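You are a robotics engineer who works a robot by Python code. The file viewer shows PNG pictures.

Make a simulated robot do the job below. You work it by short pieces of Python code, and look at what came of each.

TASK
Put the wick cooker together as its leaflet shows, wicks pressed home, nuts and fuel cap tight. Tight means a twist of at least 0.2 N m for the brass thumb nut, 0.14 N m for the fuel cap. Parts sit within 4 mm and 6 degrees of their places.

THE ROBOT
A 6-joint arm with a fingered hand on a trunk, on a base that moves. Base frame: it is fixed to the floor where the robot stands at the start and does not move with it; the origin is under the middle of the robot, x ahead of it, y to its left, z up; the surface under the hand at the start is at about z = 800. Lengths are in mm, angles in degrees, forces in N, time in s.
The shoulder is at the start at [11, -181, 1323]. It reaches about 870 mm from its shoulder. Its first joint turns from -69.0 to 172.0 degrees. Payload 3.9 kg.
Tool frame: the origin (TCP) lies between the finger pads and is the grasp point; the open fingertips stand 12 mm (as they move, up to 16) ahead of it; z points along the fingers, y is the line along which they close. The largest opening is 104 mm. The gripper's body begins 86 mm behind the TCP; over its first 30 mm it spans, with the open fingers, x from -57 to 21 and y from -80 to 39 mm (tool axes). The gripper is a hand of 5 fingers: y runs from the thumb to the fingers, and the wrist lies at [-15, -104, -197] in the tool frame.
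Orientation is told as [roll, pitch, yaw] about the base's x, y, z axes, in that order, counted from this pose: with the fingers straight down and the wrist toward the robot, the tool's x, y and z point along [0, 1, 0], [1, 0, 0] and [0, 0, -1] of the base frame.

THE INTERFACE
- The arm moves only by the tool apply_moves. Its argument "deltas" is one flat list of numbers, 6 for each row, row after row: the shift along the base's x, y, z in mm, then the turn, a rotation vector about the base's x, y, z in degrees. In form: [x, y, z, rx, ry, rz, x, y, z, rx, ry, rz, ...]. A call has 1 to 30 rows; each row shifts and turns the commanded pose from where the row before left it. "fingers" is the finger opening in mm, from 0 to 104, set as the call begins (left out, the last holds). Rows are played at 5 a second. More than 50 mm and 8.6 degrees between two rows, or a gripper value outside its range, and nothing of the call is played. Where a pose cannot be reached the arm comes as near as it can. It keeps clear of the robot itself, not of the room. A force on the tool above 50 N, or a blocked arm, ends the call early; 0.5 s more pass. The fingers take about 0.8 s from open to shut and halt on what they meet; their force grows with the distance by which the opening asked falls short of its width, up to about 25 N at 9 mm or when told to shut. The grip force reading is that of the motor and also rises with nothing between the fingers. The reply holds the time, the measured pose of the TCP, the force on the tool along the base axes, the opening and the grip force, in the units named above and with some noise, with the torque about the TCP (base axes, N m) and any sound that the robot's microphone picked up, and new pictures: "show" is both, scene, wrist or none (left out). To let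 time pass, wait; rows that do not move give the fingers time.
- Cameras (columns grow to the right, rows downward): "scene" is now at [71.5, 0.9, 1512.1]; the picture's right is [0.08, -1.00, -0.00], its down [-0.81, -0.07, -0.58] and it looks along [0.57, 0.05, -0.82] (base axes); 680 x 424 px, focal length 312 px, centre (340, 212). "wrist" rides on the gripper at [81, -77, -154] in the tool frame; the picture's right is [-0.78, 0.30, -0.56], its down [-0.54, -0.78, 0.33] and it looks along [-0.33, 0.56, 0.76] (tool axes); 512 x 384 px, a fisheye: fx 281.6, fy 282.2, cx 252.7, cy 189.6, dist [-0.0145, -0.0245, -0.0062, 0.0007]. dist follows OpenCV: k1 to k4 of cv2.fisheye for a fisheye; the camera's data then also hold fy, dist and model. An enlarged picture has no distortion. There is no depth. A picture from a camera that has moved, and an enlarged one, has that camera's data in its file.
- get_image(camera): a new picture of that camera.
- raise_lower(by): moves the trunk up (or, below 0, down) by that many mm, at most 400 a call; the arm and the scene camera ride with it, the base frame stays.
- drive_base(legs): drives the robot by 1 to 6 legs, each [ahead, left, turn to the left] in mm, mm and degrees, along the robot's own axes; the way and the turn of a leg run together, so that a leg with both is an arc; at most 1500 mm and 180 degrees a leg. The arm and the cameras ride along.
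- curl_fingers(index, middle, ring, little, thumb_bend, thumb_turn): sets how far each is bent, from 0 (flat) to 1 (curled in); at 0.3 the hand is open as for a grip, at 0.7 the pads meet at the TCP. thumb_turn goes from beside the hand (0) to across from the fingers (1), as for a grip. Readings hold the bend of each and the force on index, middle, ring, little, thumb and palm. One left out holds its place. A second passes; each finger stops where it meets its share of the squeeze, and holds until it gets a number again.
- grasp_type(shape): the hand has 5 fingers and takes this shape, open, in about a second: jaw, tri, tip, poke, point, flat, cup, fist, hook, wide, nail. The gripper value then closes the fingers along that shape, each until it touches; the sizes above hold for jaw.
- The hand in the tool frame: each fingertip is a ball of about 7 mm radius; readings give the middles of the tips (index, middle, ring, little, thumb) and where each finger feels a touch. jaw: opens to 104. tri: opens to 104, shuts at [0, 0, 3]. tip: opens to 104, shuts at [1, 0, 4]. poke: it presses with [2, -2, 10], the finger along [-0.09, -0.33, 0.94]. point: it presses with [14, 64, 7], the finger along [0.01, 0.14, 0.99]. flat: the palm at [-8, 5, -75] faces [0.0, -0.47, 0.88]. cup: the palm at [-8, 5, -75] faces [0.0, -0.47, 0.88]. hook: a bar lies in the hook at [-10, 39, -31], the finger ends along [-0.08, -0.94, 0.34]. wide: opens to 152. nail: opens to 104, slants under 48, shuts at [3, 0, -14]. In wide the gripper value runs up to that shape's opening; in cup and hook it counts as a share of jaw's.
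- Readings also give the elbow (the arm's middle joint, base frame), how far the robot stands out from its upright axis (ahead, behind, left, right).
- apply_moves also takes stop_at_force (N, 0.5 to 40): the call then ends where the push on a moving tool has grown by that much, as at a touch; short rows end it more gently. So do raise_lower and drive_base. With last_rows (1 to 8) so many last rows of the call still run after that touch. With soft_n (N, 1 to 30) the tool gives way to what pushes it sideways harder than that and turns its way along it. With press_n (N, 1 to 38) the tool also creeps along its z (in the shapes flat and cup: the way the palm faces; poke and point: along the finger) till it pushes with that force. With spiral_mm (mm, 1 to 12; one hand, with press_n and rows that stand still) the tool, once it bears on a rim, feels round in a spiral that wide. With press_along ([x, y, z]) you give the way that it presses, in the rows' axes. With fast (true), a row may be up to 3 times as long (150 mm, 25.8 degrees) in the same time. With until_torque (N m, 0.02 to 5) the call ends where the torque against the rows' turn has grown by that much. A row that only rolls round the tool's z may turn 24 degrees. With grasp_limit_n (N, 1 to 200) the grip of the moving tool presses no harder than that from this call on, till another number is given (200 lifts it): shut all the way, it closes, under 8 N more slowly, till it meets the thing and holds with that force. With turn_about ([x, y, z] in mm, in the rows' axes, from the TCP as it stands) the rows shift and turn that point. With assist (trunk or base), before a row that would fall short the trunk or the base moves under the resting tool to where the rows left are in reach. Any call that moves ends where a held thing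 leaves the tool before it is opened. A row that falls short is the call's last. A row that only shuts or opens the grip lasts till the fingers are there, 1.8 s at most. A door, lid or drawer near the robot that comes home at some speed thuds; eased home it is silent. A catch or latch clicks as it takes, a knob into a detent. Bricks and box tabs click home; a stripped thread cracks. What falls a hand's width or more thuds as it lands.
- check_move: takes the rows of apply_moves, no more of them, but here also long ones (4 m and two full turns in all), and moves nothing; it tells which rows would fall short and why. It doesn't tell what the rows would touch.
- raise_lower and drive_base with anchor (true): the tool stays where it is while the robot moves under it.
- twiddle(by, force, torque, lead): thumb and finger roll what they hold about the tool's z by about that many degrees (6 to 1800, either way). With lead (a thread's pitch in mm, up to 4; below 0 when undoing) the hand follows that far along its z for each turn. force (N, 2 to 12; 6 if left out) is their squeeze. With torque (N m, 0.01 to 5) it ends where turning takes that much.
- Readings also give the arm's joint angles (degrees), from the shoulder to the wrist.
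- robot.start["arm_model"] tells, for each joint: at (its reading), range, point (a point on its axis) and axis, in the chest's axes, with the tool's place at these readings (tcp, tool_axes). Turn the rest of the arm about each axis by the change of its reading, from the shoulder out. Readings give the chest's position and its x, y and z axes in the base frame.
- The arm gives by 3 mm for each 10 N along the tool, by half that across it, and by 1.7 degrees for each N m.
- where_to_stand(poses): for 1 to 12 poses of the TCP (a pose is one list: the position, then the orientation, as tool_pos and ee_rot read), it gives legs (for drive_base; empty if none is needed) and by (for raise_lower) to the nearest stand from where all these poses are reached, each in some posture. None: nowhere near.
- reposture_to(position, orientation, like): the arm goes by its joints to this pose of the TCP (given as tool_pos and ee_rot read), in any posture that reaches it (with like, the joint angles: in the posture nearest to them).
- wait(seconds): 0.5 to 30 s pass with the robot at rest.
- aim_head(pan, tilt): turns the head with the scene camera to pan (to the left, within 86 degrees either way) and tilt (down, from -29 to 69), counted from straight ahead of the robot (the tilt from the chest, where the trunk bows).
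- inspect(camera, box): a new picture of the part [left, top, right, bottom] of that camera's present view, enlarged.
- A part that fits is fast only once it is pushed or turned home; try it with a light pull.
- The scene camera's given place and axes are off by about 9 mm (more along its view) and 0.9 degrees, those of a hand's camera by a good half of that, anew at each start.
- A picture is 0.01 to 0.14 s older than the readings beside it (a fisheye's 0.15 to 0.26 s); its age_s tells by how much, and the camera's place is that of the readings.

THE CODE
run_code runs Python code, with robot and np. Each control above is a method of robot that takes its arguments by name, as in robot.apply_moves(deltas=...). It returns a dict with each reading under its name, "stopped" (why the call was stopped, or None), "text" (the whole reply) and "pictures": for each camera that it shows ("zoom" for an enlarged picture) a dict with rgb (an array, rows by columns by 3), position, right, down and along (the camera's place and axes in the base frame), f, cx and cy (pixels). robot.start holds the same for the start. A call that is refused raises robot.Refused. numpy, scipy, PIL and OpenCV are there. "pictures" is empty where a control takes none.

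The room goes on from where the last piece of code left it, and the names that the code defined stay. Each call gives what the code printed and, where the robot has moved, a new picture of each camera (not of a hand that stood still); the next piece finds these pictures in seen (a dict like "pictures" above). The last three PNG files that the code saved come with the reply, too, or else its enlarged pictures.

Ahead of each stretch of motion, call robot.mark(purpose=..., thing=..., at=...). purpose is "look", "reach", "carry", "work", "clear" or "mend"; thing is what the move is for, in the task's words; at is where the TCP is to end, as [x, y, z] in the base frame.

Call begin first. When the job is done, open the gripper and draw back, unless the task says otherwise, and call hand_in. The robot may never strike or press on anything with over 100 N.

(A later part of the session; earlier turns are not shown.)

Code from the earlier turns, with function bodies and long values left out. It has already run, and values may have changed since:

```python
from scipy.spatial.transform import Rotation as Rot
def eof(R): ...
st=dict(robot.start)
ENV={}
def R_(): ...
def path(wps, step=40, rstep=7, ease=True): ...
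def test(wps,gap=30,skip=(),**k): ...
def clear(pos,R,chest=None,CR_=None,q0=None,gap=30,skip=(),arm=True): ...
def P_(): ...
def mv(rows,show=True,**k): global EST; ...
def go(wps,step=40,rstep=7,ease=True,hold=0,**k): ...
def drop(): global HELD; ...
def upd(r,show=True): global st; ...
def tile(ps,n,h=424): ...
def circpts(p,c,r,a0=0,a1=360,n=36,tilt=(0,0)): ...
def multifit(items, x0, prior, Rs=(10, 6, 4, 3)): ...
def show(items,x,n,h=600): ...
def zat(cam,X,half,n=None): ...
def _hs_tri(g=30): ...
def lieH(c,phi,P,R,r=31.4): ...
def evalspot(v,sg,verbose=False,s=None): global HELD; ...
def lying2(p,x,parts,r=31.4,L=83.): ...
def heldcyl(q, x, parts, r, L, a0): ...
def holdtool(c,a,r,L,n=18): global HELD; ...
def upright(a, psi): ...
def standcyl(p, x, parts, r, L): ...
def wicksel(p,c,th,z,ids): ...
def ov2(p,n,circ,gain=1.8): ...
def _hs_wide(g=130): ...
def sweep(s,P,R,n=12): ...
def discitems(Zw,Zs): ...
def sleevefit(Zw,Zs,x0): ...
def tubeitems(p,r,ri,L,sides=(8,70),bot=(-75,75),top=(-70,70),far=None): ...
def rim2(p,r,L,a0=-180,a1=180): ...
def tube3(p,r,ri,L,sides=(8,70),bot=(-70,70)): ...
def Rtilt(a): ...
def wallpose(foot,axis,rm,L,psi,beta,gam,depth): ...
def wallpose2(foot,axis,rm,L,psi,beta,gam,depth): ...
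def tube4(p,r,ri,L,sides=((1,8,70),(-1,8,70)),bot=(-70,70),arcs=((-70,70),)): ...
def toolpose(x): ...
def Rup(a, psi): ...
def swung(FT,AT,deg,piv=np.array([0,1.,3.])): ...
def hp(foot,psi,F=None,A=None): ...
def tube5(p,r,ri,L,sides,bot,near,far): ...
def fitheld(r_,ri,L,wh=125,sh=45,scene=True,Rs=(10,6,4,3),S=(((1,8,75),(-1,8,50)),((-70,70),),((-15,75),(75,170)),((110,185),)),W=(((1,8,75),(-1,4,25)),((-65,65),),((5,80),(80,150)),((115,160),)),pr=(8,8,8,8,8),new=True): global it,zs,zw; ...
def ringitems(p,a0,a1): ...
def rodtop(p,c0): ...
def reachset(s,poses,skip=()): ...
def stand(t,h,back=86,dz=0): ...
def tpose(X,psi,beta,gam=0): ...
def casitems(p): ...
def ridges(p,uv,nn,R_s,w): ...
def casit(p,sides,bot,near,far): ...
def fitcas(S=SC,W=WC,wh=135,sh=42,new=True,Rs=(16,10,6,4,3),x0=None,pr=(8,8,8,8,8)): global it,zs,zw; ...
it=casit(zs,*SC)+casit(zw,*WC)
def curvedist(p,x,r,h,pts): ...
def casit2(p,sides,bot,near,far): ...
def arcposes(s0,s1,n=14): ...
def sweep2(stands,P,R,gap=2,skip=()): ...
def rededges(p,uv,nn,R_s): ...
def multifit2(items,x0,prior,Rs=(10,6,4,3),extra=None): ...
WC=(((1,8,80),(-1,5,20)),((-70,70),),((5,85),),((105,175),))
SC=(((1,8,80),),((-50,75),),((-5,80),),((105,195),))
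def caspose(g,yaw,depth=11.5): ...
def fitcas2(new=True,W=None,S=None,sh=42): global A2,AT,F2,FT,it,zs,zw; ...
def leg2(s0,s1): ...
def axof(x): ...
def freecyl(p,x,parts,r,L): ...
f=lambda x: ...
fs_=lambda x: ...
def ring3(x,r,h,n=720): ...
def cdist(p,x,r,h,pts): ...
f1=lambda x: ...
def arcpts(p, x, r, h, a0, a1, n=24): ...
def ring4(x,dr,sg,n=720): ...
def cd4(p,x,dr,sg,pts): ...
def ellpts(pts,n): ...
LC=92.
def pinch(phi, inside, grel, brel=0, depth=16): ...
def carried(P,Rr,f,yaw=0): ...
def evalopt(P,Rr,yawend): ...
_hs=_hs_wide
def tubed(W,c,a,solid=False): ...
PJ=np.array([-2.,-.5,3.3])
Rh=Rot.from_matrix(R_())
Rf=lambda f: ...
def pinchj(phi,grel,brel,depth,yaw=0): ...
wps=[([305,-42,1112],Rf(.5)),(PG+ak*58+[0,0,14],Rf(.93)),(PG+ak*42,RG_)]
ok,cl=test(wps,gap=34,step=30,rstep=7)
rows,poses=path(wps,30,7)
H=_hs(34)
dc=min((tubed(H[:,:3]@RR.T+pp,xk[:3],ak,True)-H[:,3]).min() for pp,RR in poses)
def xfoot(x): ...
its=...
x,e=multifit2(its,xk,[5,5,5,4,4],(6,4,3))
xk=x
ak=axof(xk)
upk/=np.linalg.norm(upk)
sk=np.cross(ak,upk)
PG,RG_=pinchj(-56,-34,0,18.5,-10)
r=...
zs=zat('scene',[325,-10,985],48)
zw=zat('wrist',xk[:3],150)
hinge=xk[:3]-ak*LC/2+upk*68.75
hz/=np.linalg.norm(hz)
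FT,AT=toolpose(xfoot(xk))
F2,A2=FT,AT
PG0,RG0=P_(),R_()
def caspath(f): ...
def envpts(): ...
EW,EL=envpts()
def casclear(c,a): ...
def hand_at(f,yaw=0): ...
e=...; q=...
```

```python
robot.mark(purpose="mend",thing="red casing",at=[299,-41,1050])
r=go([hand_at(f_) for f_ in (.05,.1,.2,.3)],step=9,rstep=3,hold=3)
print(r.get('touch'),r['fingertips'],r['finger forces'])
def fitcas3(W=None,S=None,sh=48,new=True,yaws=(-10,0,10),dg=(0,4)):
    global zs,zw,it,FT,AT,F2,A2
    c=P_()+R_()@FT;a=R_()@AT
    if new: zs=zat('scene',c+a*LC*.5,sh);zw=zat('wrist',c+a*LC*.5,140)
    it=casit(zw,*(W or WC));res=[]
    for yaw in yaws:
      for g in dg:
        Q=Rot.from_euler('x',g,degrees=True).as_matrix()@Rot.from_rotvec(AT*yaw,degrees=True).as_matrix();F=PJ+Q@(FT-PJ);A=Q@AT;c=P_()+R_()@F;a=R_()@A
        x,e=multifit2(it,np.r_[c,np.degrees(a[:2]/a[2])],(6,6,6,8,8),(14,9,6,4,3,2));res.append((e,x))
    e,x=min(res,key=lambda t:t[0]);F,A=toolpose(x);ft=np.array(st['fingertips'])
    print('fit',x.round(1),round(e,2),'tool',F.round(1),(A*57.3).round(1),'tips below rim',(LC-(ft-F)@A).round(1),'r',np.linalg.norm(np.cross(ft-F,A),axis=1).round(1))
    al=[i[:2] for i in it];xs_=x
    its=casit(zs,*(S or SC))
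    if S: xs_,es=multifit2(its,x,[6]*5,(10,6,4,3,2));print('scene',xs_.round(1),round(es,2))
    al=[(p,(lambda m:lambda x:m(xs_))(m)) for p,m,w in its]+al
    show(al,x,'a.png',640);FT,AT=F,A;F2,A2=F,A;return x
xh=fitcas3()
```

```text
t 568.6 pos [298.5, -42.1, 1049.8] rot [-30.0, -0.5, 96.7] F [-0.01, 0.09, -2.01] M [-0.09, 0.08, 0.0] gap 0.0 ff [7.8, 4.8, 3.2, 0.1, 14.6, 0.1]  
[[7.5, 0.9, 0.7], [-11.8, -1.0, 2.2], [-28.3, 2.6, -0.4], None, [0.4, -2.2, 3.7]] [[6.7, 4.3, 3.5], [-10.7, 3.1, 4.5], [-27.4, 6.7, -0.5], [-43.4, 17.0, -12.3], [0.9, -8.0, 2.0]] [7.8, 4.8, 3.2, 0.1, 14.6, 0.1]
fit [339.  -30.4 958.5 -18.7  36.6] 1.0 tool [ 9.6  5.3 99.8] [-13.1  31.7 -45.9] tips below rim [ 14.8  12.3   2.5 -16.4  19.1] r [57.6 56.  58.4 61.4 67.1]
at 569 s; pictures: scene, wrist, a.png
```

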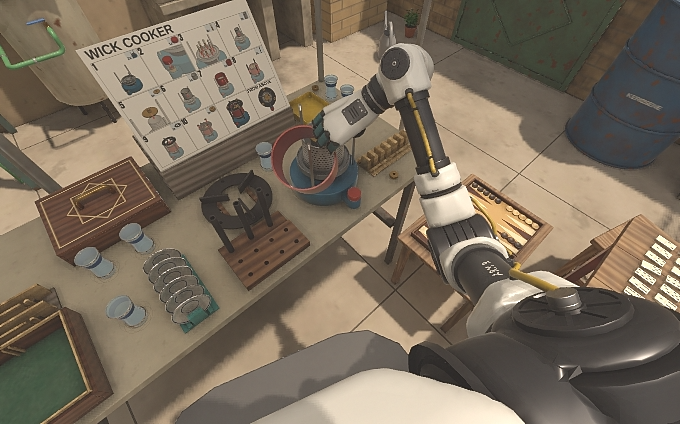

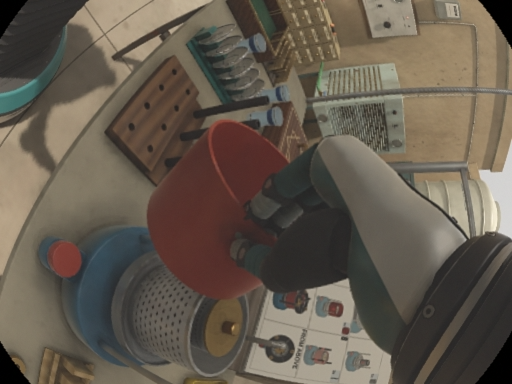

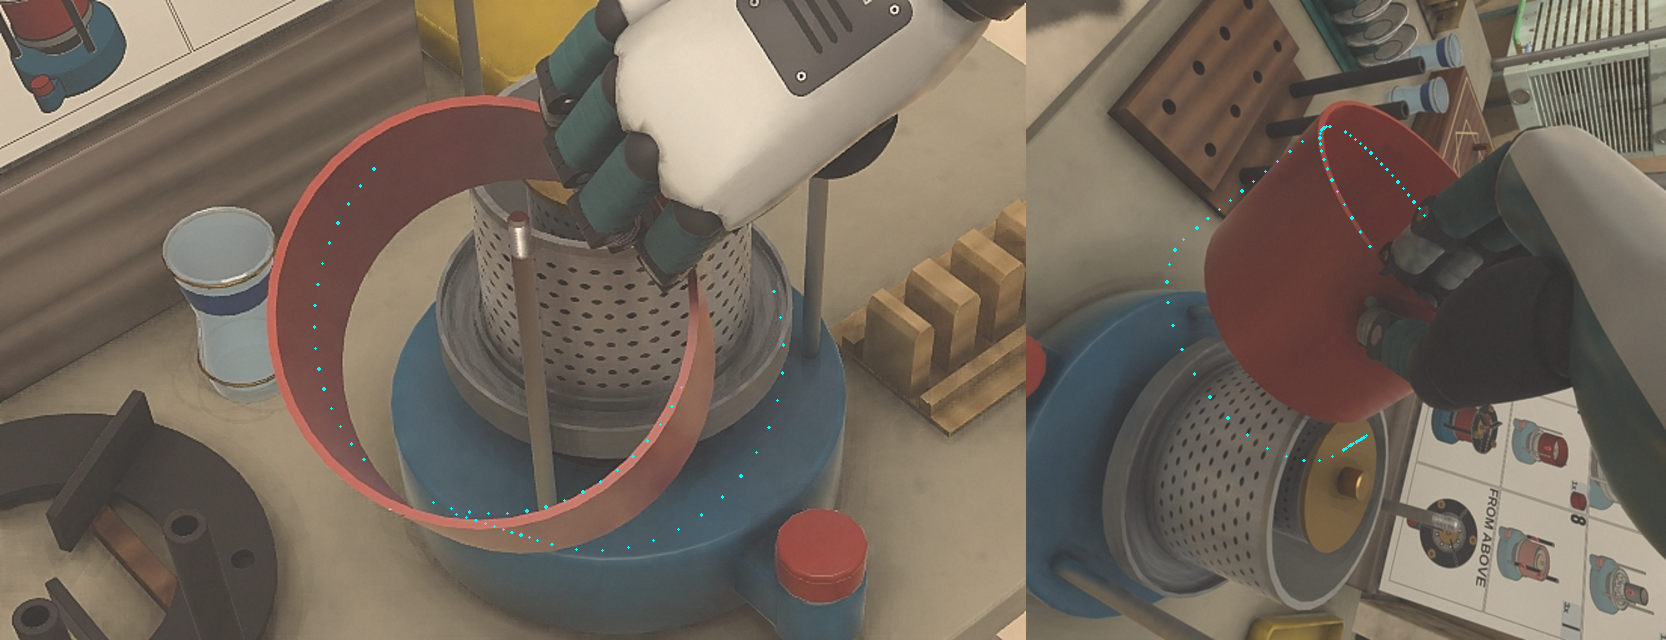

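```python
FT,AT=np.array([-13.9,14.7,101.7]),np.array([-.1,31.9,-47.6])/57.3
SB=(((1,8,80),),((-20,70),),((-60,60),(60,200)),())
xh=fitcas3(new=False,yaws=(-8,0,8),dg=(-16,-11,-6))
```

```text
fit [346.   -3.  967.2 -30.   23.2] 0.3 tool [-3.4 31.8 97.6] [ -4.2  22.6 -52.5] tips below rim [17.4 17.5 10.2 -5.8 20.4] r [64.4 63.2 64.4 65.8 74.9]
at 569 s; pictures: a.png
```

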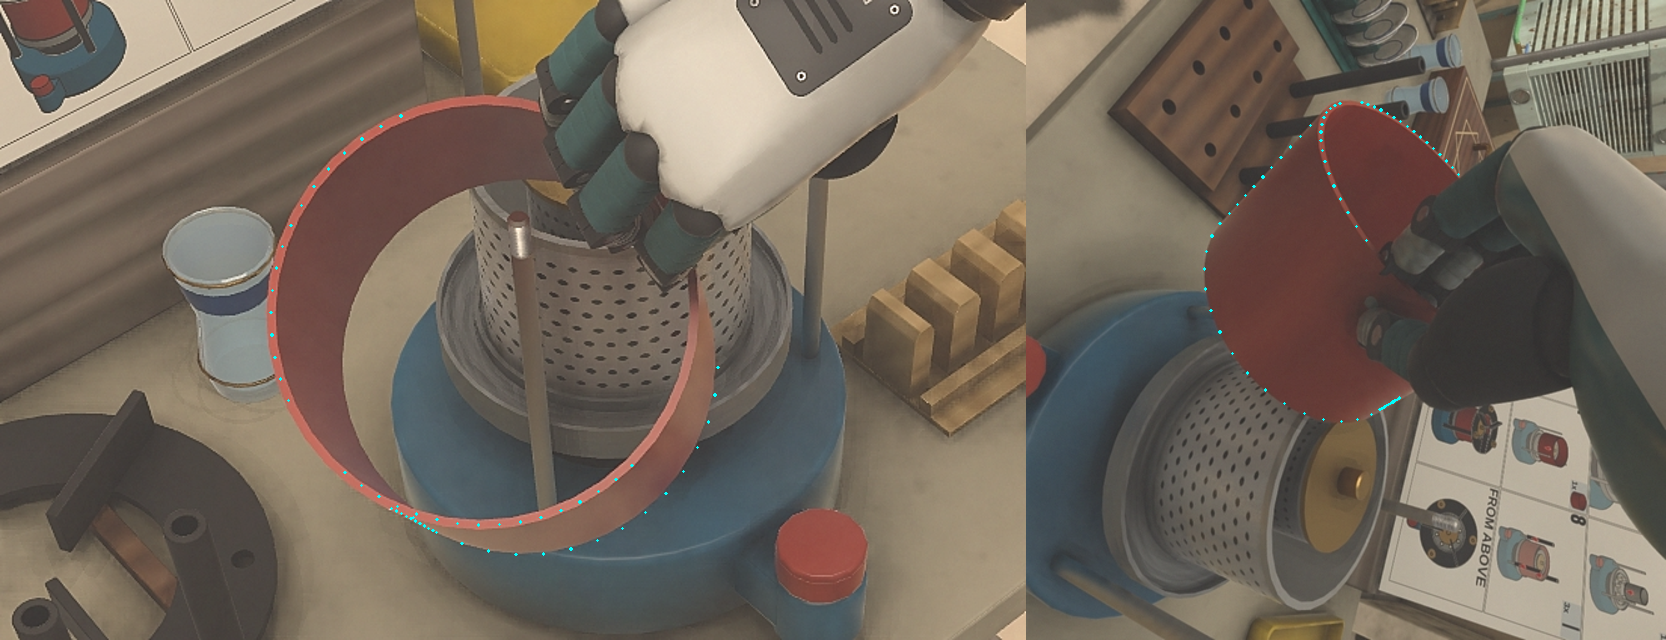

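```python
Fa,Aa=FT.copy(),AT.copy()
F2,A2=swung(Fa,Aa,7,PJ);print(F2,A2*57.3)
wps=[hand_at(.5,-9),hand_at(.72,-24),hp([362,-20,1056],42),hp([395,-58,1056],26),hp([413.2,-77.4,1052],20)]
ok,cl=test(wps,gap=2,step=14,rstep=3.5)
rows,poses=path(wps,14,3.5);q=st['joint angles']
for pp,RR in poses[::2]+poses[-1:]:
    c,q,e=clear(pp,RR,gap=2,q0=q);o=[]
    for dg in (0,14):
        F,A=swung(Fa,Aa,dg,PJ);o.append(casclear(pp+RR@(F+A*LC/2),RR@A)[0])
    print(pp.round(),eof(RR).round(),c[0][:2],o,q.round(),round(e,1))
```

```text
[ -3.4  20.  100.8] [ -4.2  28.8 -49.4]
26 rows; every row is in reach ; clear [(48, 'rodL', 'hand20'), (57, 'rodL', 'hand10'), (79, 'outer', 'hand40'), (94, 'inner', 'hand40')] q [ 25.  29.   0. 111.  49. -66. -14.]
[ 298.  -41. 1053.] [-29.  -2.  96.] (48, 'rodL') [(13, 'outer'), (7, 'outer')] [  33.   25.    0.   98.   72. -104.  -88.] 0.0
[ 298.  -42. 1065.] [-26.  -6.  92.] (57, 'rodL') [(21, 'outer'), (11, 'outer')] [  35.   26.    0.   97.   76. -103.  -82.] 0.0
[ 297.  -42. 1077.] [-22. -10.  87.] (65, 'rodL') [(29, 'outer'), (15, 'outer')] [  35.   28.    0.   97.   79. -102.  -75.] 0.0
[ 295.  -43. 1086.] [-19. -14.  82.] (73, 'rodL') [(34, 'rodL'), (20, 'outer')] [ 35.  30.   0.  97.  82. -99. -68.] 0.0
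[ 293.  -43. 1095.] [-16. -18.  76.] (81, 'rodL') [(35, 'rodL'), (24, 'outer')] [ 34.  32.   0.  98.  85. -95. -62.] 0.0
[ 292.  -43. 1103.] [-13. -21.  70.] (89, 'rodL') [(39, 'rodL'), (30, 'outer')] [ 32.  34.   0. 101.  86. -89. -55.] 0.0
[ 293.  -45. 1113.] [-12. -24.  63.] (97, 'rodL') [(47, 'rodL'), (38, 'outer')] [ 30.  37.   0. 103.  87. -83. -50.] 0.0
[ 296.  -48. 1122.] [ -9. -27.  56.] (105, 'rodL') [(57, 'knob'), (42, 'knob')] [ 27.  39.   0. 106.  87. -76. -44.] 0.0
[ 299.  -52. 1129.] [ -7. -29.  49.] (112, 'rodL') [(61, 'knob'), (45, 'knob')] [ 25.  41.   0. 109.  85. -71. -37.] 0.0
[ 304.  -57. 1133.] [ -5. -30.  42.] (115, 'rodL') [(61, 'knob'), (44, 'knob')] [ 23.  41.   0. 111.  79. -67. -30.] 0.0
[ 312.  -64. 1133.] [ -4. -30.  35.] (114, 'rodL') [(51, 'rodL'), (40, 'rodL')] [ 23.  39.   0. 113.  71. -65. -23.] 0.0
[ 324.  -73. 1133.] [ -5. -30.  28.] (114, 'rodL') [(38, 'rodL'), (27, 'rodL')] [ 23.  35.   0. 114.  61. -65. -18.] 0.0
[ 340.  -85. 1130.] [ -5. -30.  22.] (115, 'rodL') [(34, 'rodL'), (22, 'rodL')] [ 24.  30.   0. 112.  51. -66. -14.] 0.0
[ 345.  -89. 1129.] [ -5. -30.  20.] (111, 'rodR') [(36, 'rodL'), (24, 'rodL')] [ 25.  29.   0. 111.  49. -66. -14.] 0.0
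at 569 s; pictures: scene, wrist
```

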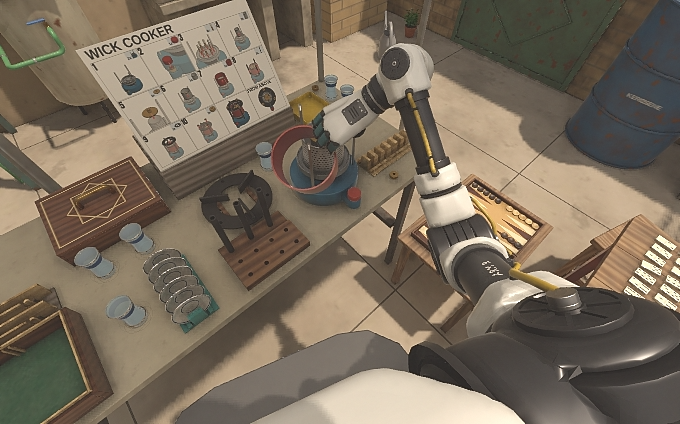

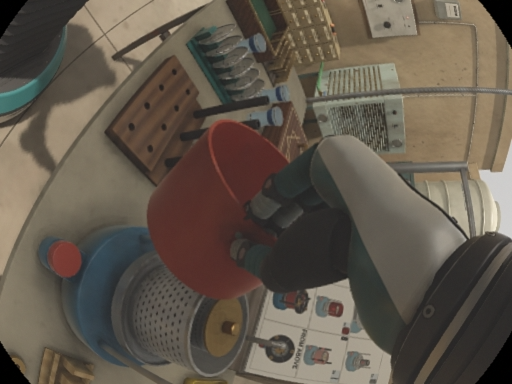

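```python
robot.mark(purpose="carry",thing="red casing",at=[345,-89,980])
r=go(wps,step=14,rstep=3.5,hold=3)
print(r.get('touch'),r['fingertips'],r['finger forces'])
SC=(((1,8,80),),((-50,75),),((-5,80),),((105,195),))
if not r['stopped']: xh=fitcas3(yaws=(-8,0,8),dg=(2,7,12),sh=55,S=SC)
```

```text
t 574.6 pos [346.5, -89.5, 1128.5] rot [-5.0, -30.1, 20.3] F [0.08, -0.16, -1.94] M [-0.03, 0.16, -0.01] gap 0.0 ff [9.1, 6.2, 1.1, 0.0, 16.1, 0.0]  
[[10.9, 8.8, -12.0], [-10.3, -1.2, 1.6], [-30.0, 2.3, -1.5], None, [-0.3, -4.3, 5.2]] [[6.7, 4.3, 3.5], [-11.2, 3.8, 2.6], [-27.4, 6.7, -0.5], [-43.4, 17.0, -12.3], [-0.2, -7.5, 2.1]] [9.1, 6.2, 1.1, 0.0, 16.1, 0.0]
fit [ 419.2  -79.2 1056.    -4.6   -0.5] 0.27 tool [-7.2 26.  99.9] [ -3.4  24.8 -51.6] tips below rim [15.5 13.8  8.8 -7.2 18.9] r [64.  62.1 62.8 64.3 73.4]
scene [ 419.3  -78.5 1057.3   -4.9   -0.1] 0.3
at 575 s; pictures: scene, wrist, a.png
```

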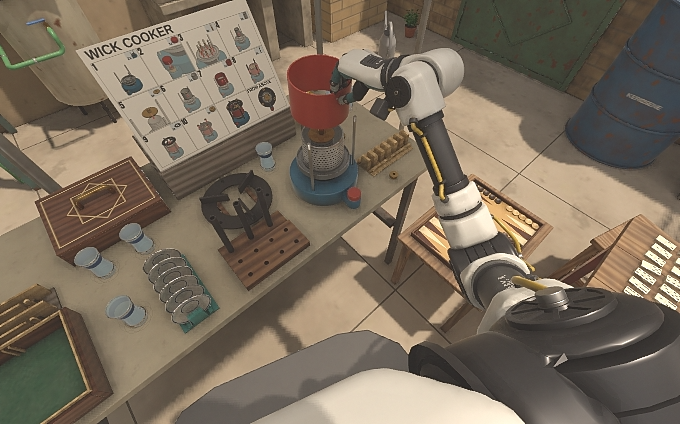

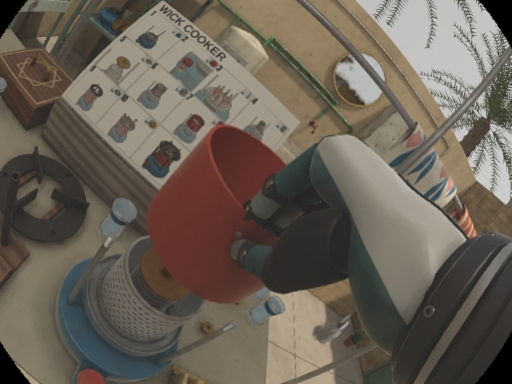

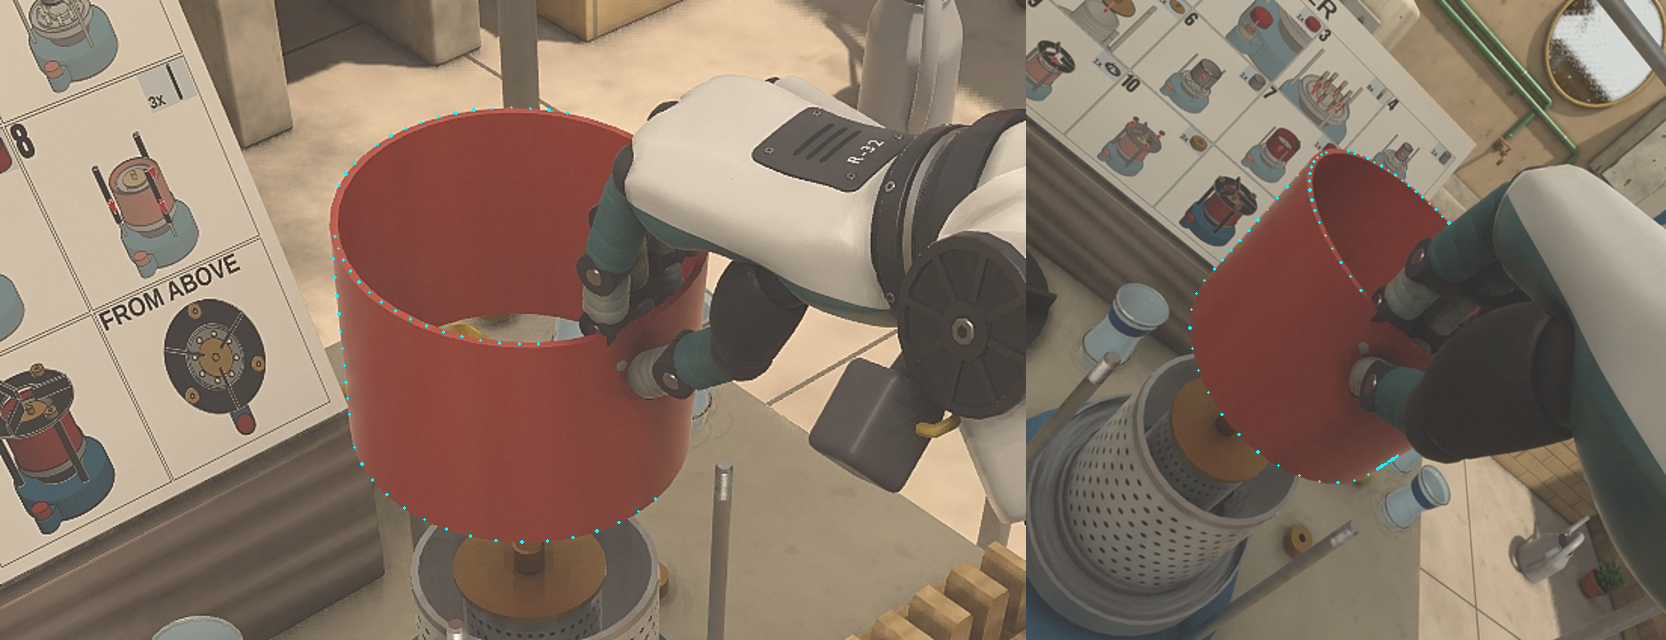

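```python
def hpt(foot,psi,tilt):
    u=np.array([np.cos(np.radians(psi)),np.sin(np.radians(psi)),0]);T=Rtilt(u*np.tan(np.radians(tilt))+[0,0,1]);Rr=T@Rup(AT,psi);return (np.array(foot,float)-Rr@FT,Rr)
wps=[hpt([413.2,-77.4,1030],20,1),hpt([413.2,-77.4,985],20,3),hpt([413.2,-77.4,924],20,6)]
ok,cl=test(wps,gap=2,step=16,rstep=3)
rows,poses=path(wps,16,3)
for pp,RR in poses: print(pp.round(),casclear(pp+RR@(FT+AT*LC/2),RR@AT),clear(pp,RR,gap=2,arm=False)[0][:2])
```

```text
10 rows; every row is in reach ; clear [(11, 'outer', 'hand40'), (18, 'inner', 'hand10'), (27, 'rodR', 'hand30'), (54, 'rodR', 'hand20')] q [ 23.  19.   0.  98.  41. -68. -25.]
[ 346.  -89. 1126.] [(28, 'rodR'), (30, 'rodL'), (31, 'rodB')] [(108, 'rodR', 'hand20'), (112, 'rodL', 'hand0')]
[ 347.  -87. 1118.] [(20, 'rodB'), (20, 'rodR'), (21, 'rodL')] [(101, 'rodR', 'hand20'), (105, 'rodL', 'hand0')]
[ 348.  -86. 1104.] [(12, 'rodL'), (12, 'rodR'), (13, 'rodB')] [(88, 'rodR', 'hand20'), (93, 'rodL', 'hand0')]
[ 349.  -86. 1089.] [(12, 'rodB'), (12, 'rodL'), (12, 'rodR')] [(76, 'rodR', 'hand20'), (81, 'rodL', 'hand0')]
[ 350.  -86. 1074.] [(11, 'rodB'), (12, 'rodL'), (12, 'rodR')] [(64, 'rodR', 'hand20'), (71, 'rodL', 'hand0')]
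[ 351.  -86. 1060.] [(10, 'outer'), (10, 'rodB'), (12, 'rodL')] [(54, 'rodR', 'hand20'), (61, 'outer', 'hand40')]
[ 352.  -85. 1045.] [(8, 'rodB'), (9, 'outer'), (12, 'rodL')] [(45, 'rodR', 'hand30'), (46, 'outer', 'hand40')]
[ 353.  -85. 1031.] [(6, 'rodB'), (7, 'outer'), (12, 'rodL')] [(32, 'outer', 'hand40'), (35, 'rodR', 'hand30')]
[ 354.  -84. 1016.] [(4, 'rodB'), (5, 'outer'), (12, 'rodL')] [(18, 'outer', 'hand40'), (25, 'inner', 'hand10')]
[ 354.  -84. 1009.] [(3, 'rodB'), (4, 'outer'), (12, 'burner')] [(11, 'outer', 'hand40'), (18, 'inner', 'hand10')]
at 575 s; pictures: scene, wrist
```

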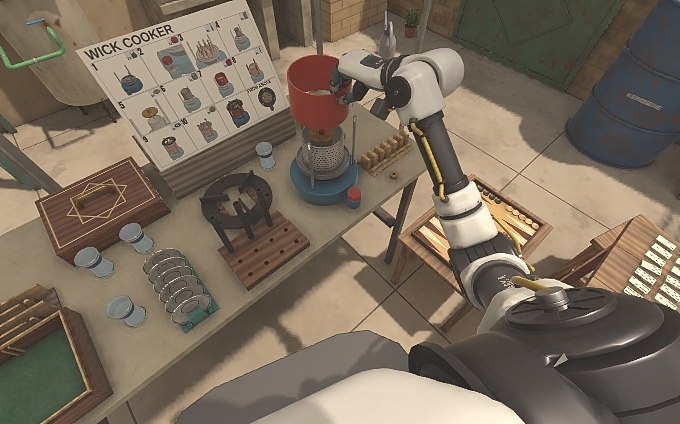

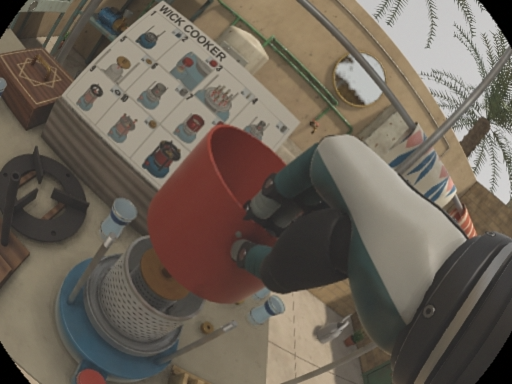

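```python
wps=[hpt([413.2,-77.4,1030],20,0),hpt([413.2,-77.4,985],20,1.5),hpt([412.7,-77.6,930],20,4)]
r=go(wps,step=16,rstep=3,hold=3)
print(r.get('touch'),r['finger forces'])
SC=(((1,8,80),),((-50,75),),((-5,80),),((105,195),))
xh=fitcas3(yaws=(-5,0,5),dg=(0,3),sh=50,S=SC)
it2=ringitems(zs,90,240)+ringitems(zw,130,250)
xr,e=multifit(it2,[413.2,-77.4,0],[5,5,1],(5,3));print(xr,e)
print(multifit(it2[:1],[412.7,-77.4,0],[5,5,.1],(5,3)),multifit(it2[1:],[412.7,-77.4,0],[5,5,.1],(5,3)))
show(it2,xr,'b.png',640)
```

```text
t 577.1 pos [350.4, -82.9, 1011.3] rot [-3.7, -21.5, 20.1] F [0.71, 0.07, -2.27] M [0.0, 0.15, 0.02] gap 0.0 ff [10.0, 6.6, 1.5, 0.0, 16.8, 0.0]  
[[7.3, 1.1, 0.2], [-12.6, -2.1, 0.8], [-27.7, 2.7, -3.2], None, [-0.9, -3.6, 4.0]] [10.0, 6.6, 1.5, 0.0, 16.8, 0.0]
fit [414.5 -80.4 931.2   3.    2.2] 0.31 tool [-12.2  27.4  98.5] [ -2.3  24.3 -51.8] tips below rim [16.6 16.4 11.3 -5.1 20.1] r [65.  63.6 63.2 62.7 74. ]
scene [414.  -77.8 931.9   2.4   2.4] 0.32
[415.2 -77.4   0.1] 0.9037473720810387
(array([415.6, -76.5,   0. ]), np.float64(0.6994104772363736)) (array([414.4, -79.1,   0. ]), np.float64(1.3199891265827084))
at 577 s; pictures: scene, wrist, a.png, b.png
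```

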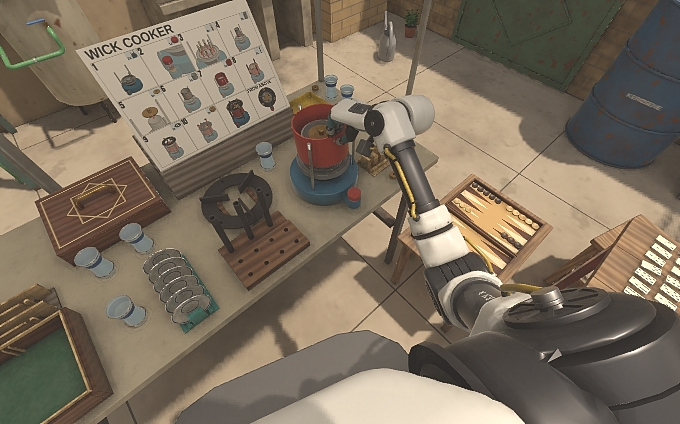

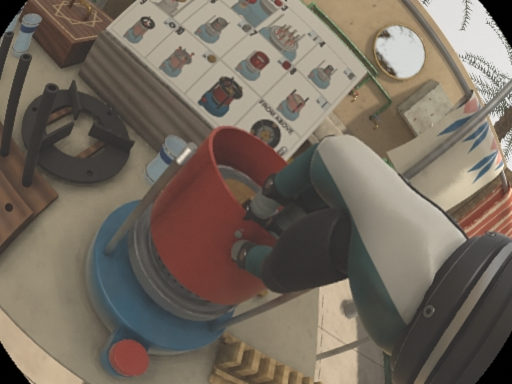

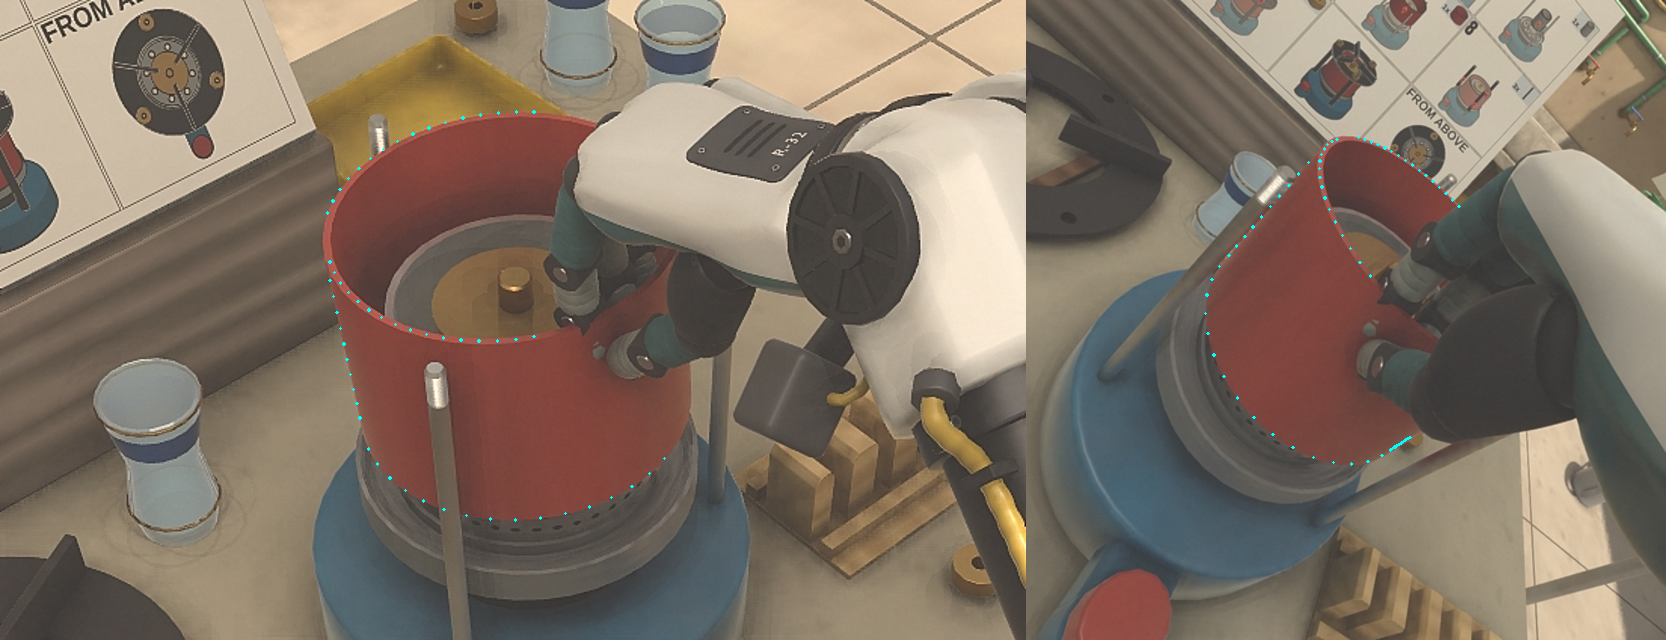

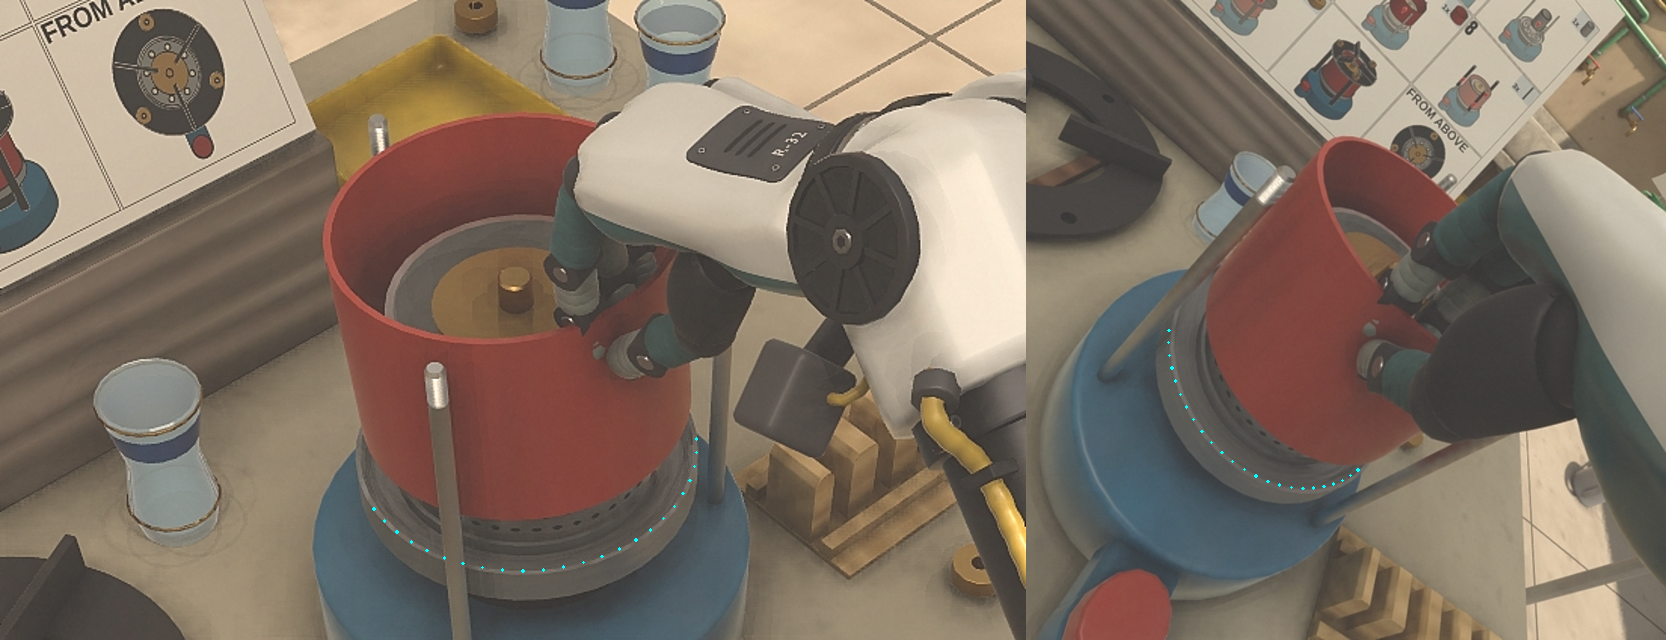

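```python
r=go([hpt([414.6,-79.2,916.5],20,5)],step=6,rstep=2,hold=3)
print(r.get('touch'),r['finger forces'])
xh=fitcas3(yaws=(-4,0,4),dg=(0,),sh=44,S=SC)
def burner(p,a0,a1):
    return [(p,lambda x:circpts(p,[x[0],x[1],906],74.5,a0,a1,24)),(p,lambda x:circpts(p,[x[0],x[1],x[2]],74.5,a0,a1,24)),(p,lambda x:standcyl(p,[x[0]+86.2*np.cos(np.radians(130)),x[1]+86.2*np.sin(np.radians(130)),860,0,0],[('side',1,5,145),('side',-1,5,145)],4,150))]
al=[]
for p,a in ((zs,(85,235)),(zw,(135,250))):
    b=burner(p,*a);xr,e=multifit(b,[414,-78,889],[5,5,3],(6,4,3));print(xr,e);al+=[(p,(lambda m,xx:lambda x:m(xx))(m,xr)) for _,m in b]
show(al,0,'b.png',700)
```

```text
t 578.6 pos [353.2, -84.9, 999.6] rot [-2.8, -20.4, 19.8] F [0.03, -0.09, -1.9] M [0.0, 0.16, 0.01] gap 0.0 ff [10.4, 7.4, 1.5, 0.0, 18.0, 0.0]  
[[7.5, 1.2, 0.2], [-11.9, -1.4, 1.2], [-28.4, 1.6, -2.2], None, [-1.1, -3.6, 4.1]] [10.4, 7.4, 1.5, 0.0, 18.0, 0.0]
fit [414.8 -80.4 916.7   4.2   2. ] 0.24 tool [-12.4  26.8  98.7] [ -2.1  24.3 -51.9] tips below rim [16.  15.9 10.9 -6.4 19.5] r [64.5 63.1 62.7 63.  73.5]
scene [413.6 -78.6 918.4   3.9   2.2] 0.3
[415.6 -78.1 887.3] 0.3285676018664408
[415.5 -77.8 886.9] 0.8133481631053521
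at 579 s; pictures: scene, wrist, a.png, b.png
```

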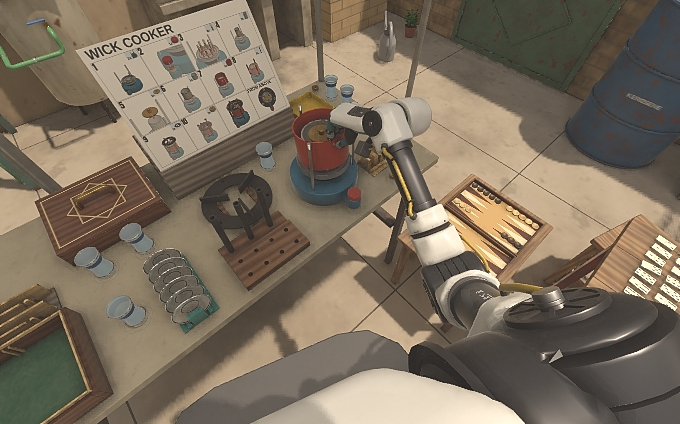

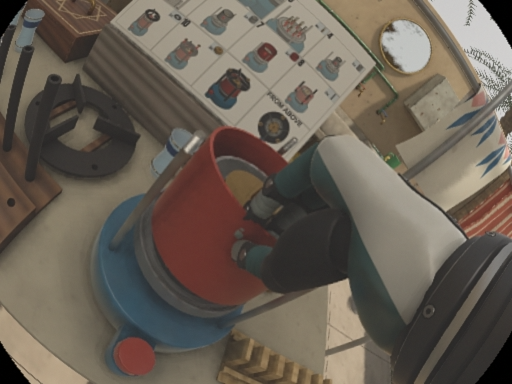

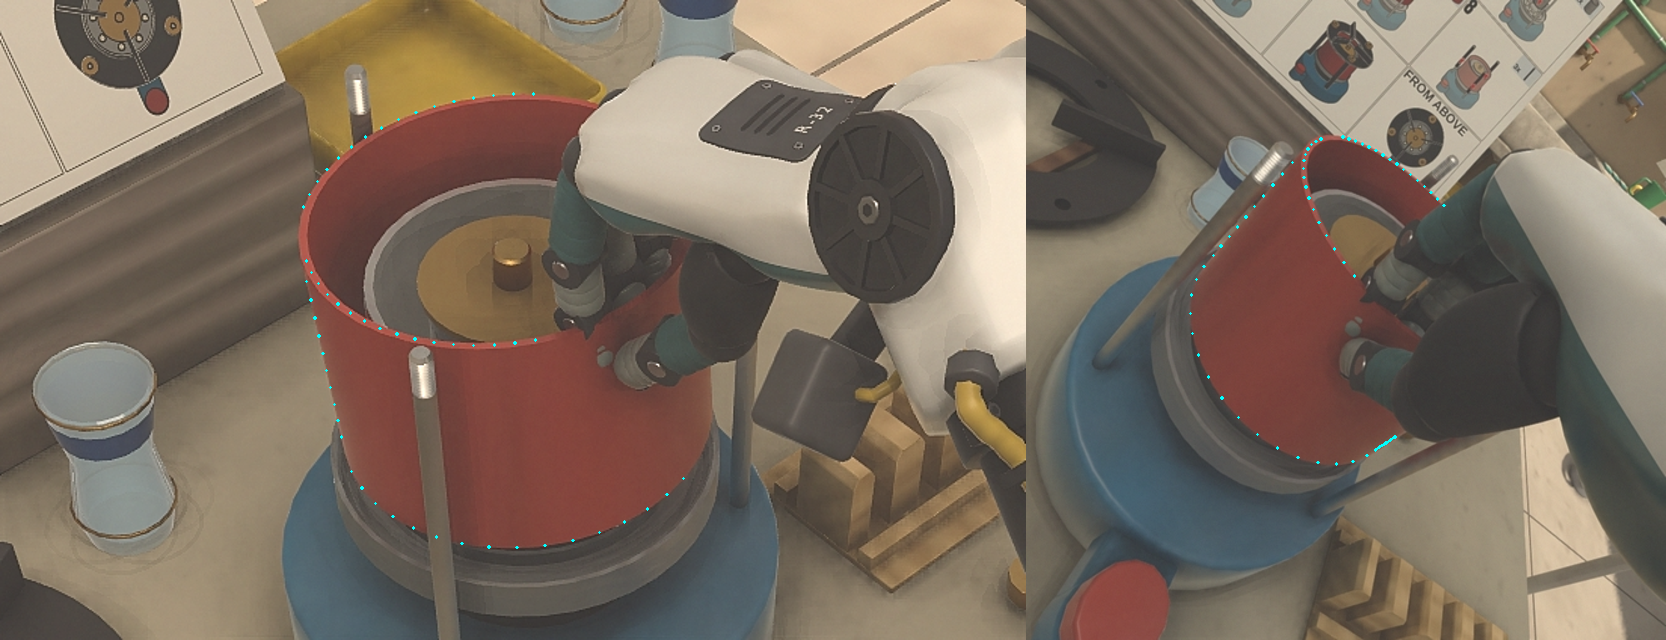

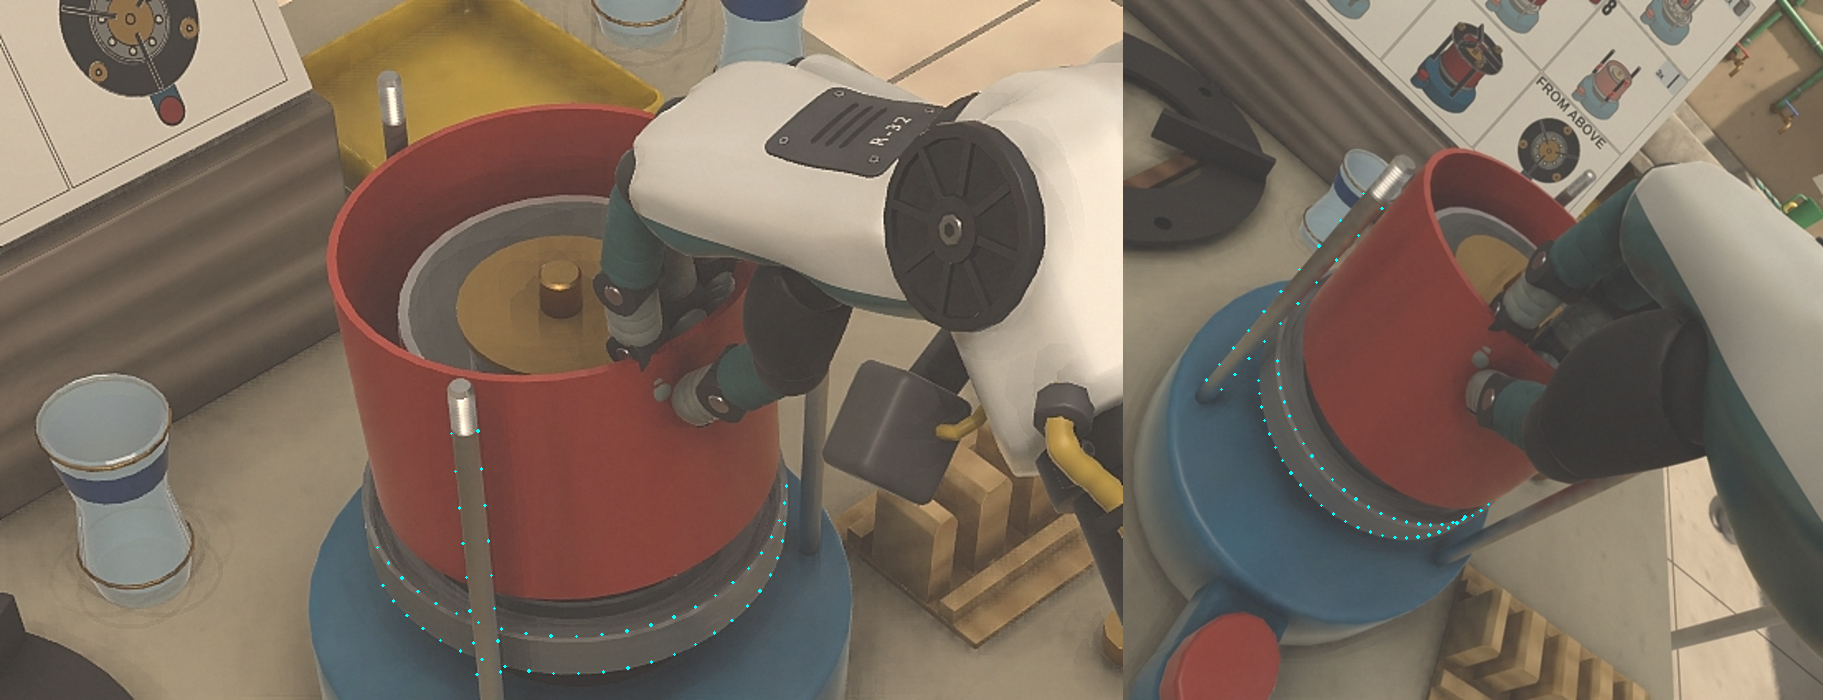

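```python
def hpt2(foot,psi,tilt,az):
    u=np.array([np.cos(np.radians(az)),np.sin(np.radians(az)),0]);T=Rtilt(u*np.tan(np.radians(tilt))+[0,0,1]);Rr=T@Rup(AT,psi);return (np.array(foot,float)-Rr@FT,Rr)
tgt=np.array([414.6,-79.3])
Pq,Rq=hpt2([*tgt,912.5],20,6.4,28);print(Pq,casclear(Pq+Rq@(FT+AT*LC/2)+[-.8,1.5,0],Rq@AT))
r=go([(Pq,Rq)],step=3,rstep=1,hold=0)
r=mv([[0,0,-1.2,0,0,0]]*7,stop_at_force=2.5)
r=mv(np.zeros((2,6)))
print(r.get('touch'),r['finger forces'])
xh=fitcas3(yaws=(-4,0,4),dg=(0,),sh=44,S=SC)
tile([zs,zw],'b.png',700)
```

```text
[355.1 -82.3 996.6] [(2, 'outer'), (3, 'rodB'), (4, 'burner')]
t 579.7 pos [355.6, -82.9, 997.0] rot [-3.0, -18.7, 20.4] F [-0.3, 0.2, -2.1] M [-0.02, 0.17, 0.0] gap 0.0 ff [9.7, 7.0, 1.8, 0.1, 17.7, 0.0]  
t 581.2 pos [355.9, -82.3, 994.3] rot [-3.0, -18.7, 20.4] F [0.2, -0.3, -0.7] M [-0.05, 0.15, 0.02] gap 0.6 ff [9.7, 7.0, 2.2, 0.1, 17.1, 0.1] STOP stopped in row 5: the force on the tool changed by as much as was aske 
t 581.7 pos [354.4, -84.1, 995.2] rot [-3.0, -18.7, 20.4] F [0.69, 0.06, -0.71] M [-0.04, 0.08, 0.0] gap 0.6 ff [9.7, 7.4, 2.1, 0.0, 16.9, 0.0]  
[[8.9, 1.3, 1.8], [-9.4, -0.8, 2.8], [-29.7, 1.2, -2.4], None, [-0.9, -4.1, 3.4]] [9.7, 7.4, 2.1, 0.0, 16.9, 0.0]
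fit [414.8 -78.7 911.7   5.5   2.5] 0.17 tool [-11.7  27.5  97.6] [ -2.3  23.9 -52. ] tips below rim [17.  16.2 12.1 -5.6 20.4] r [64.1 62.3 61.3 62.8 73.2]
scene [413.9 -76.8 912.3   5.3   2.8] 0.32
at 582 s; pictures: scene, wrist, a.png, b.png
```

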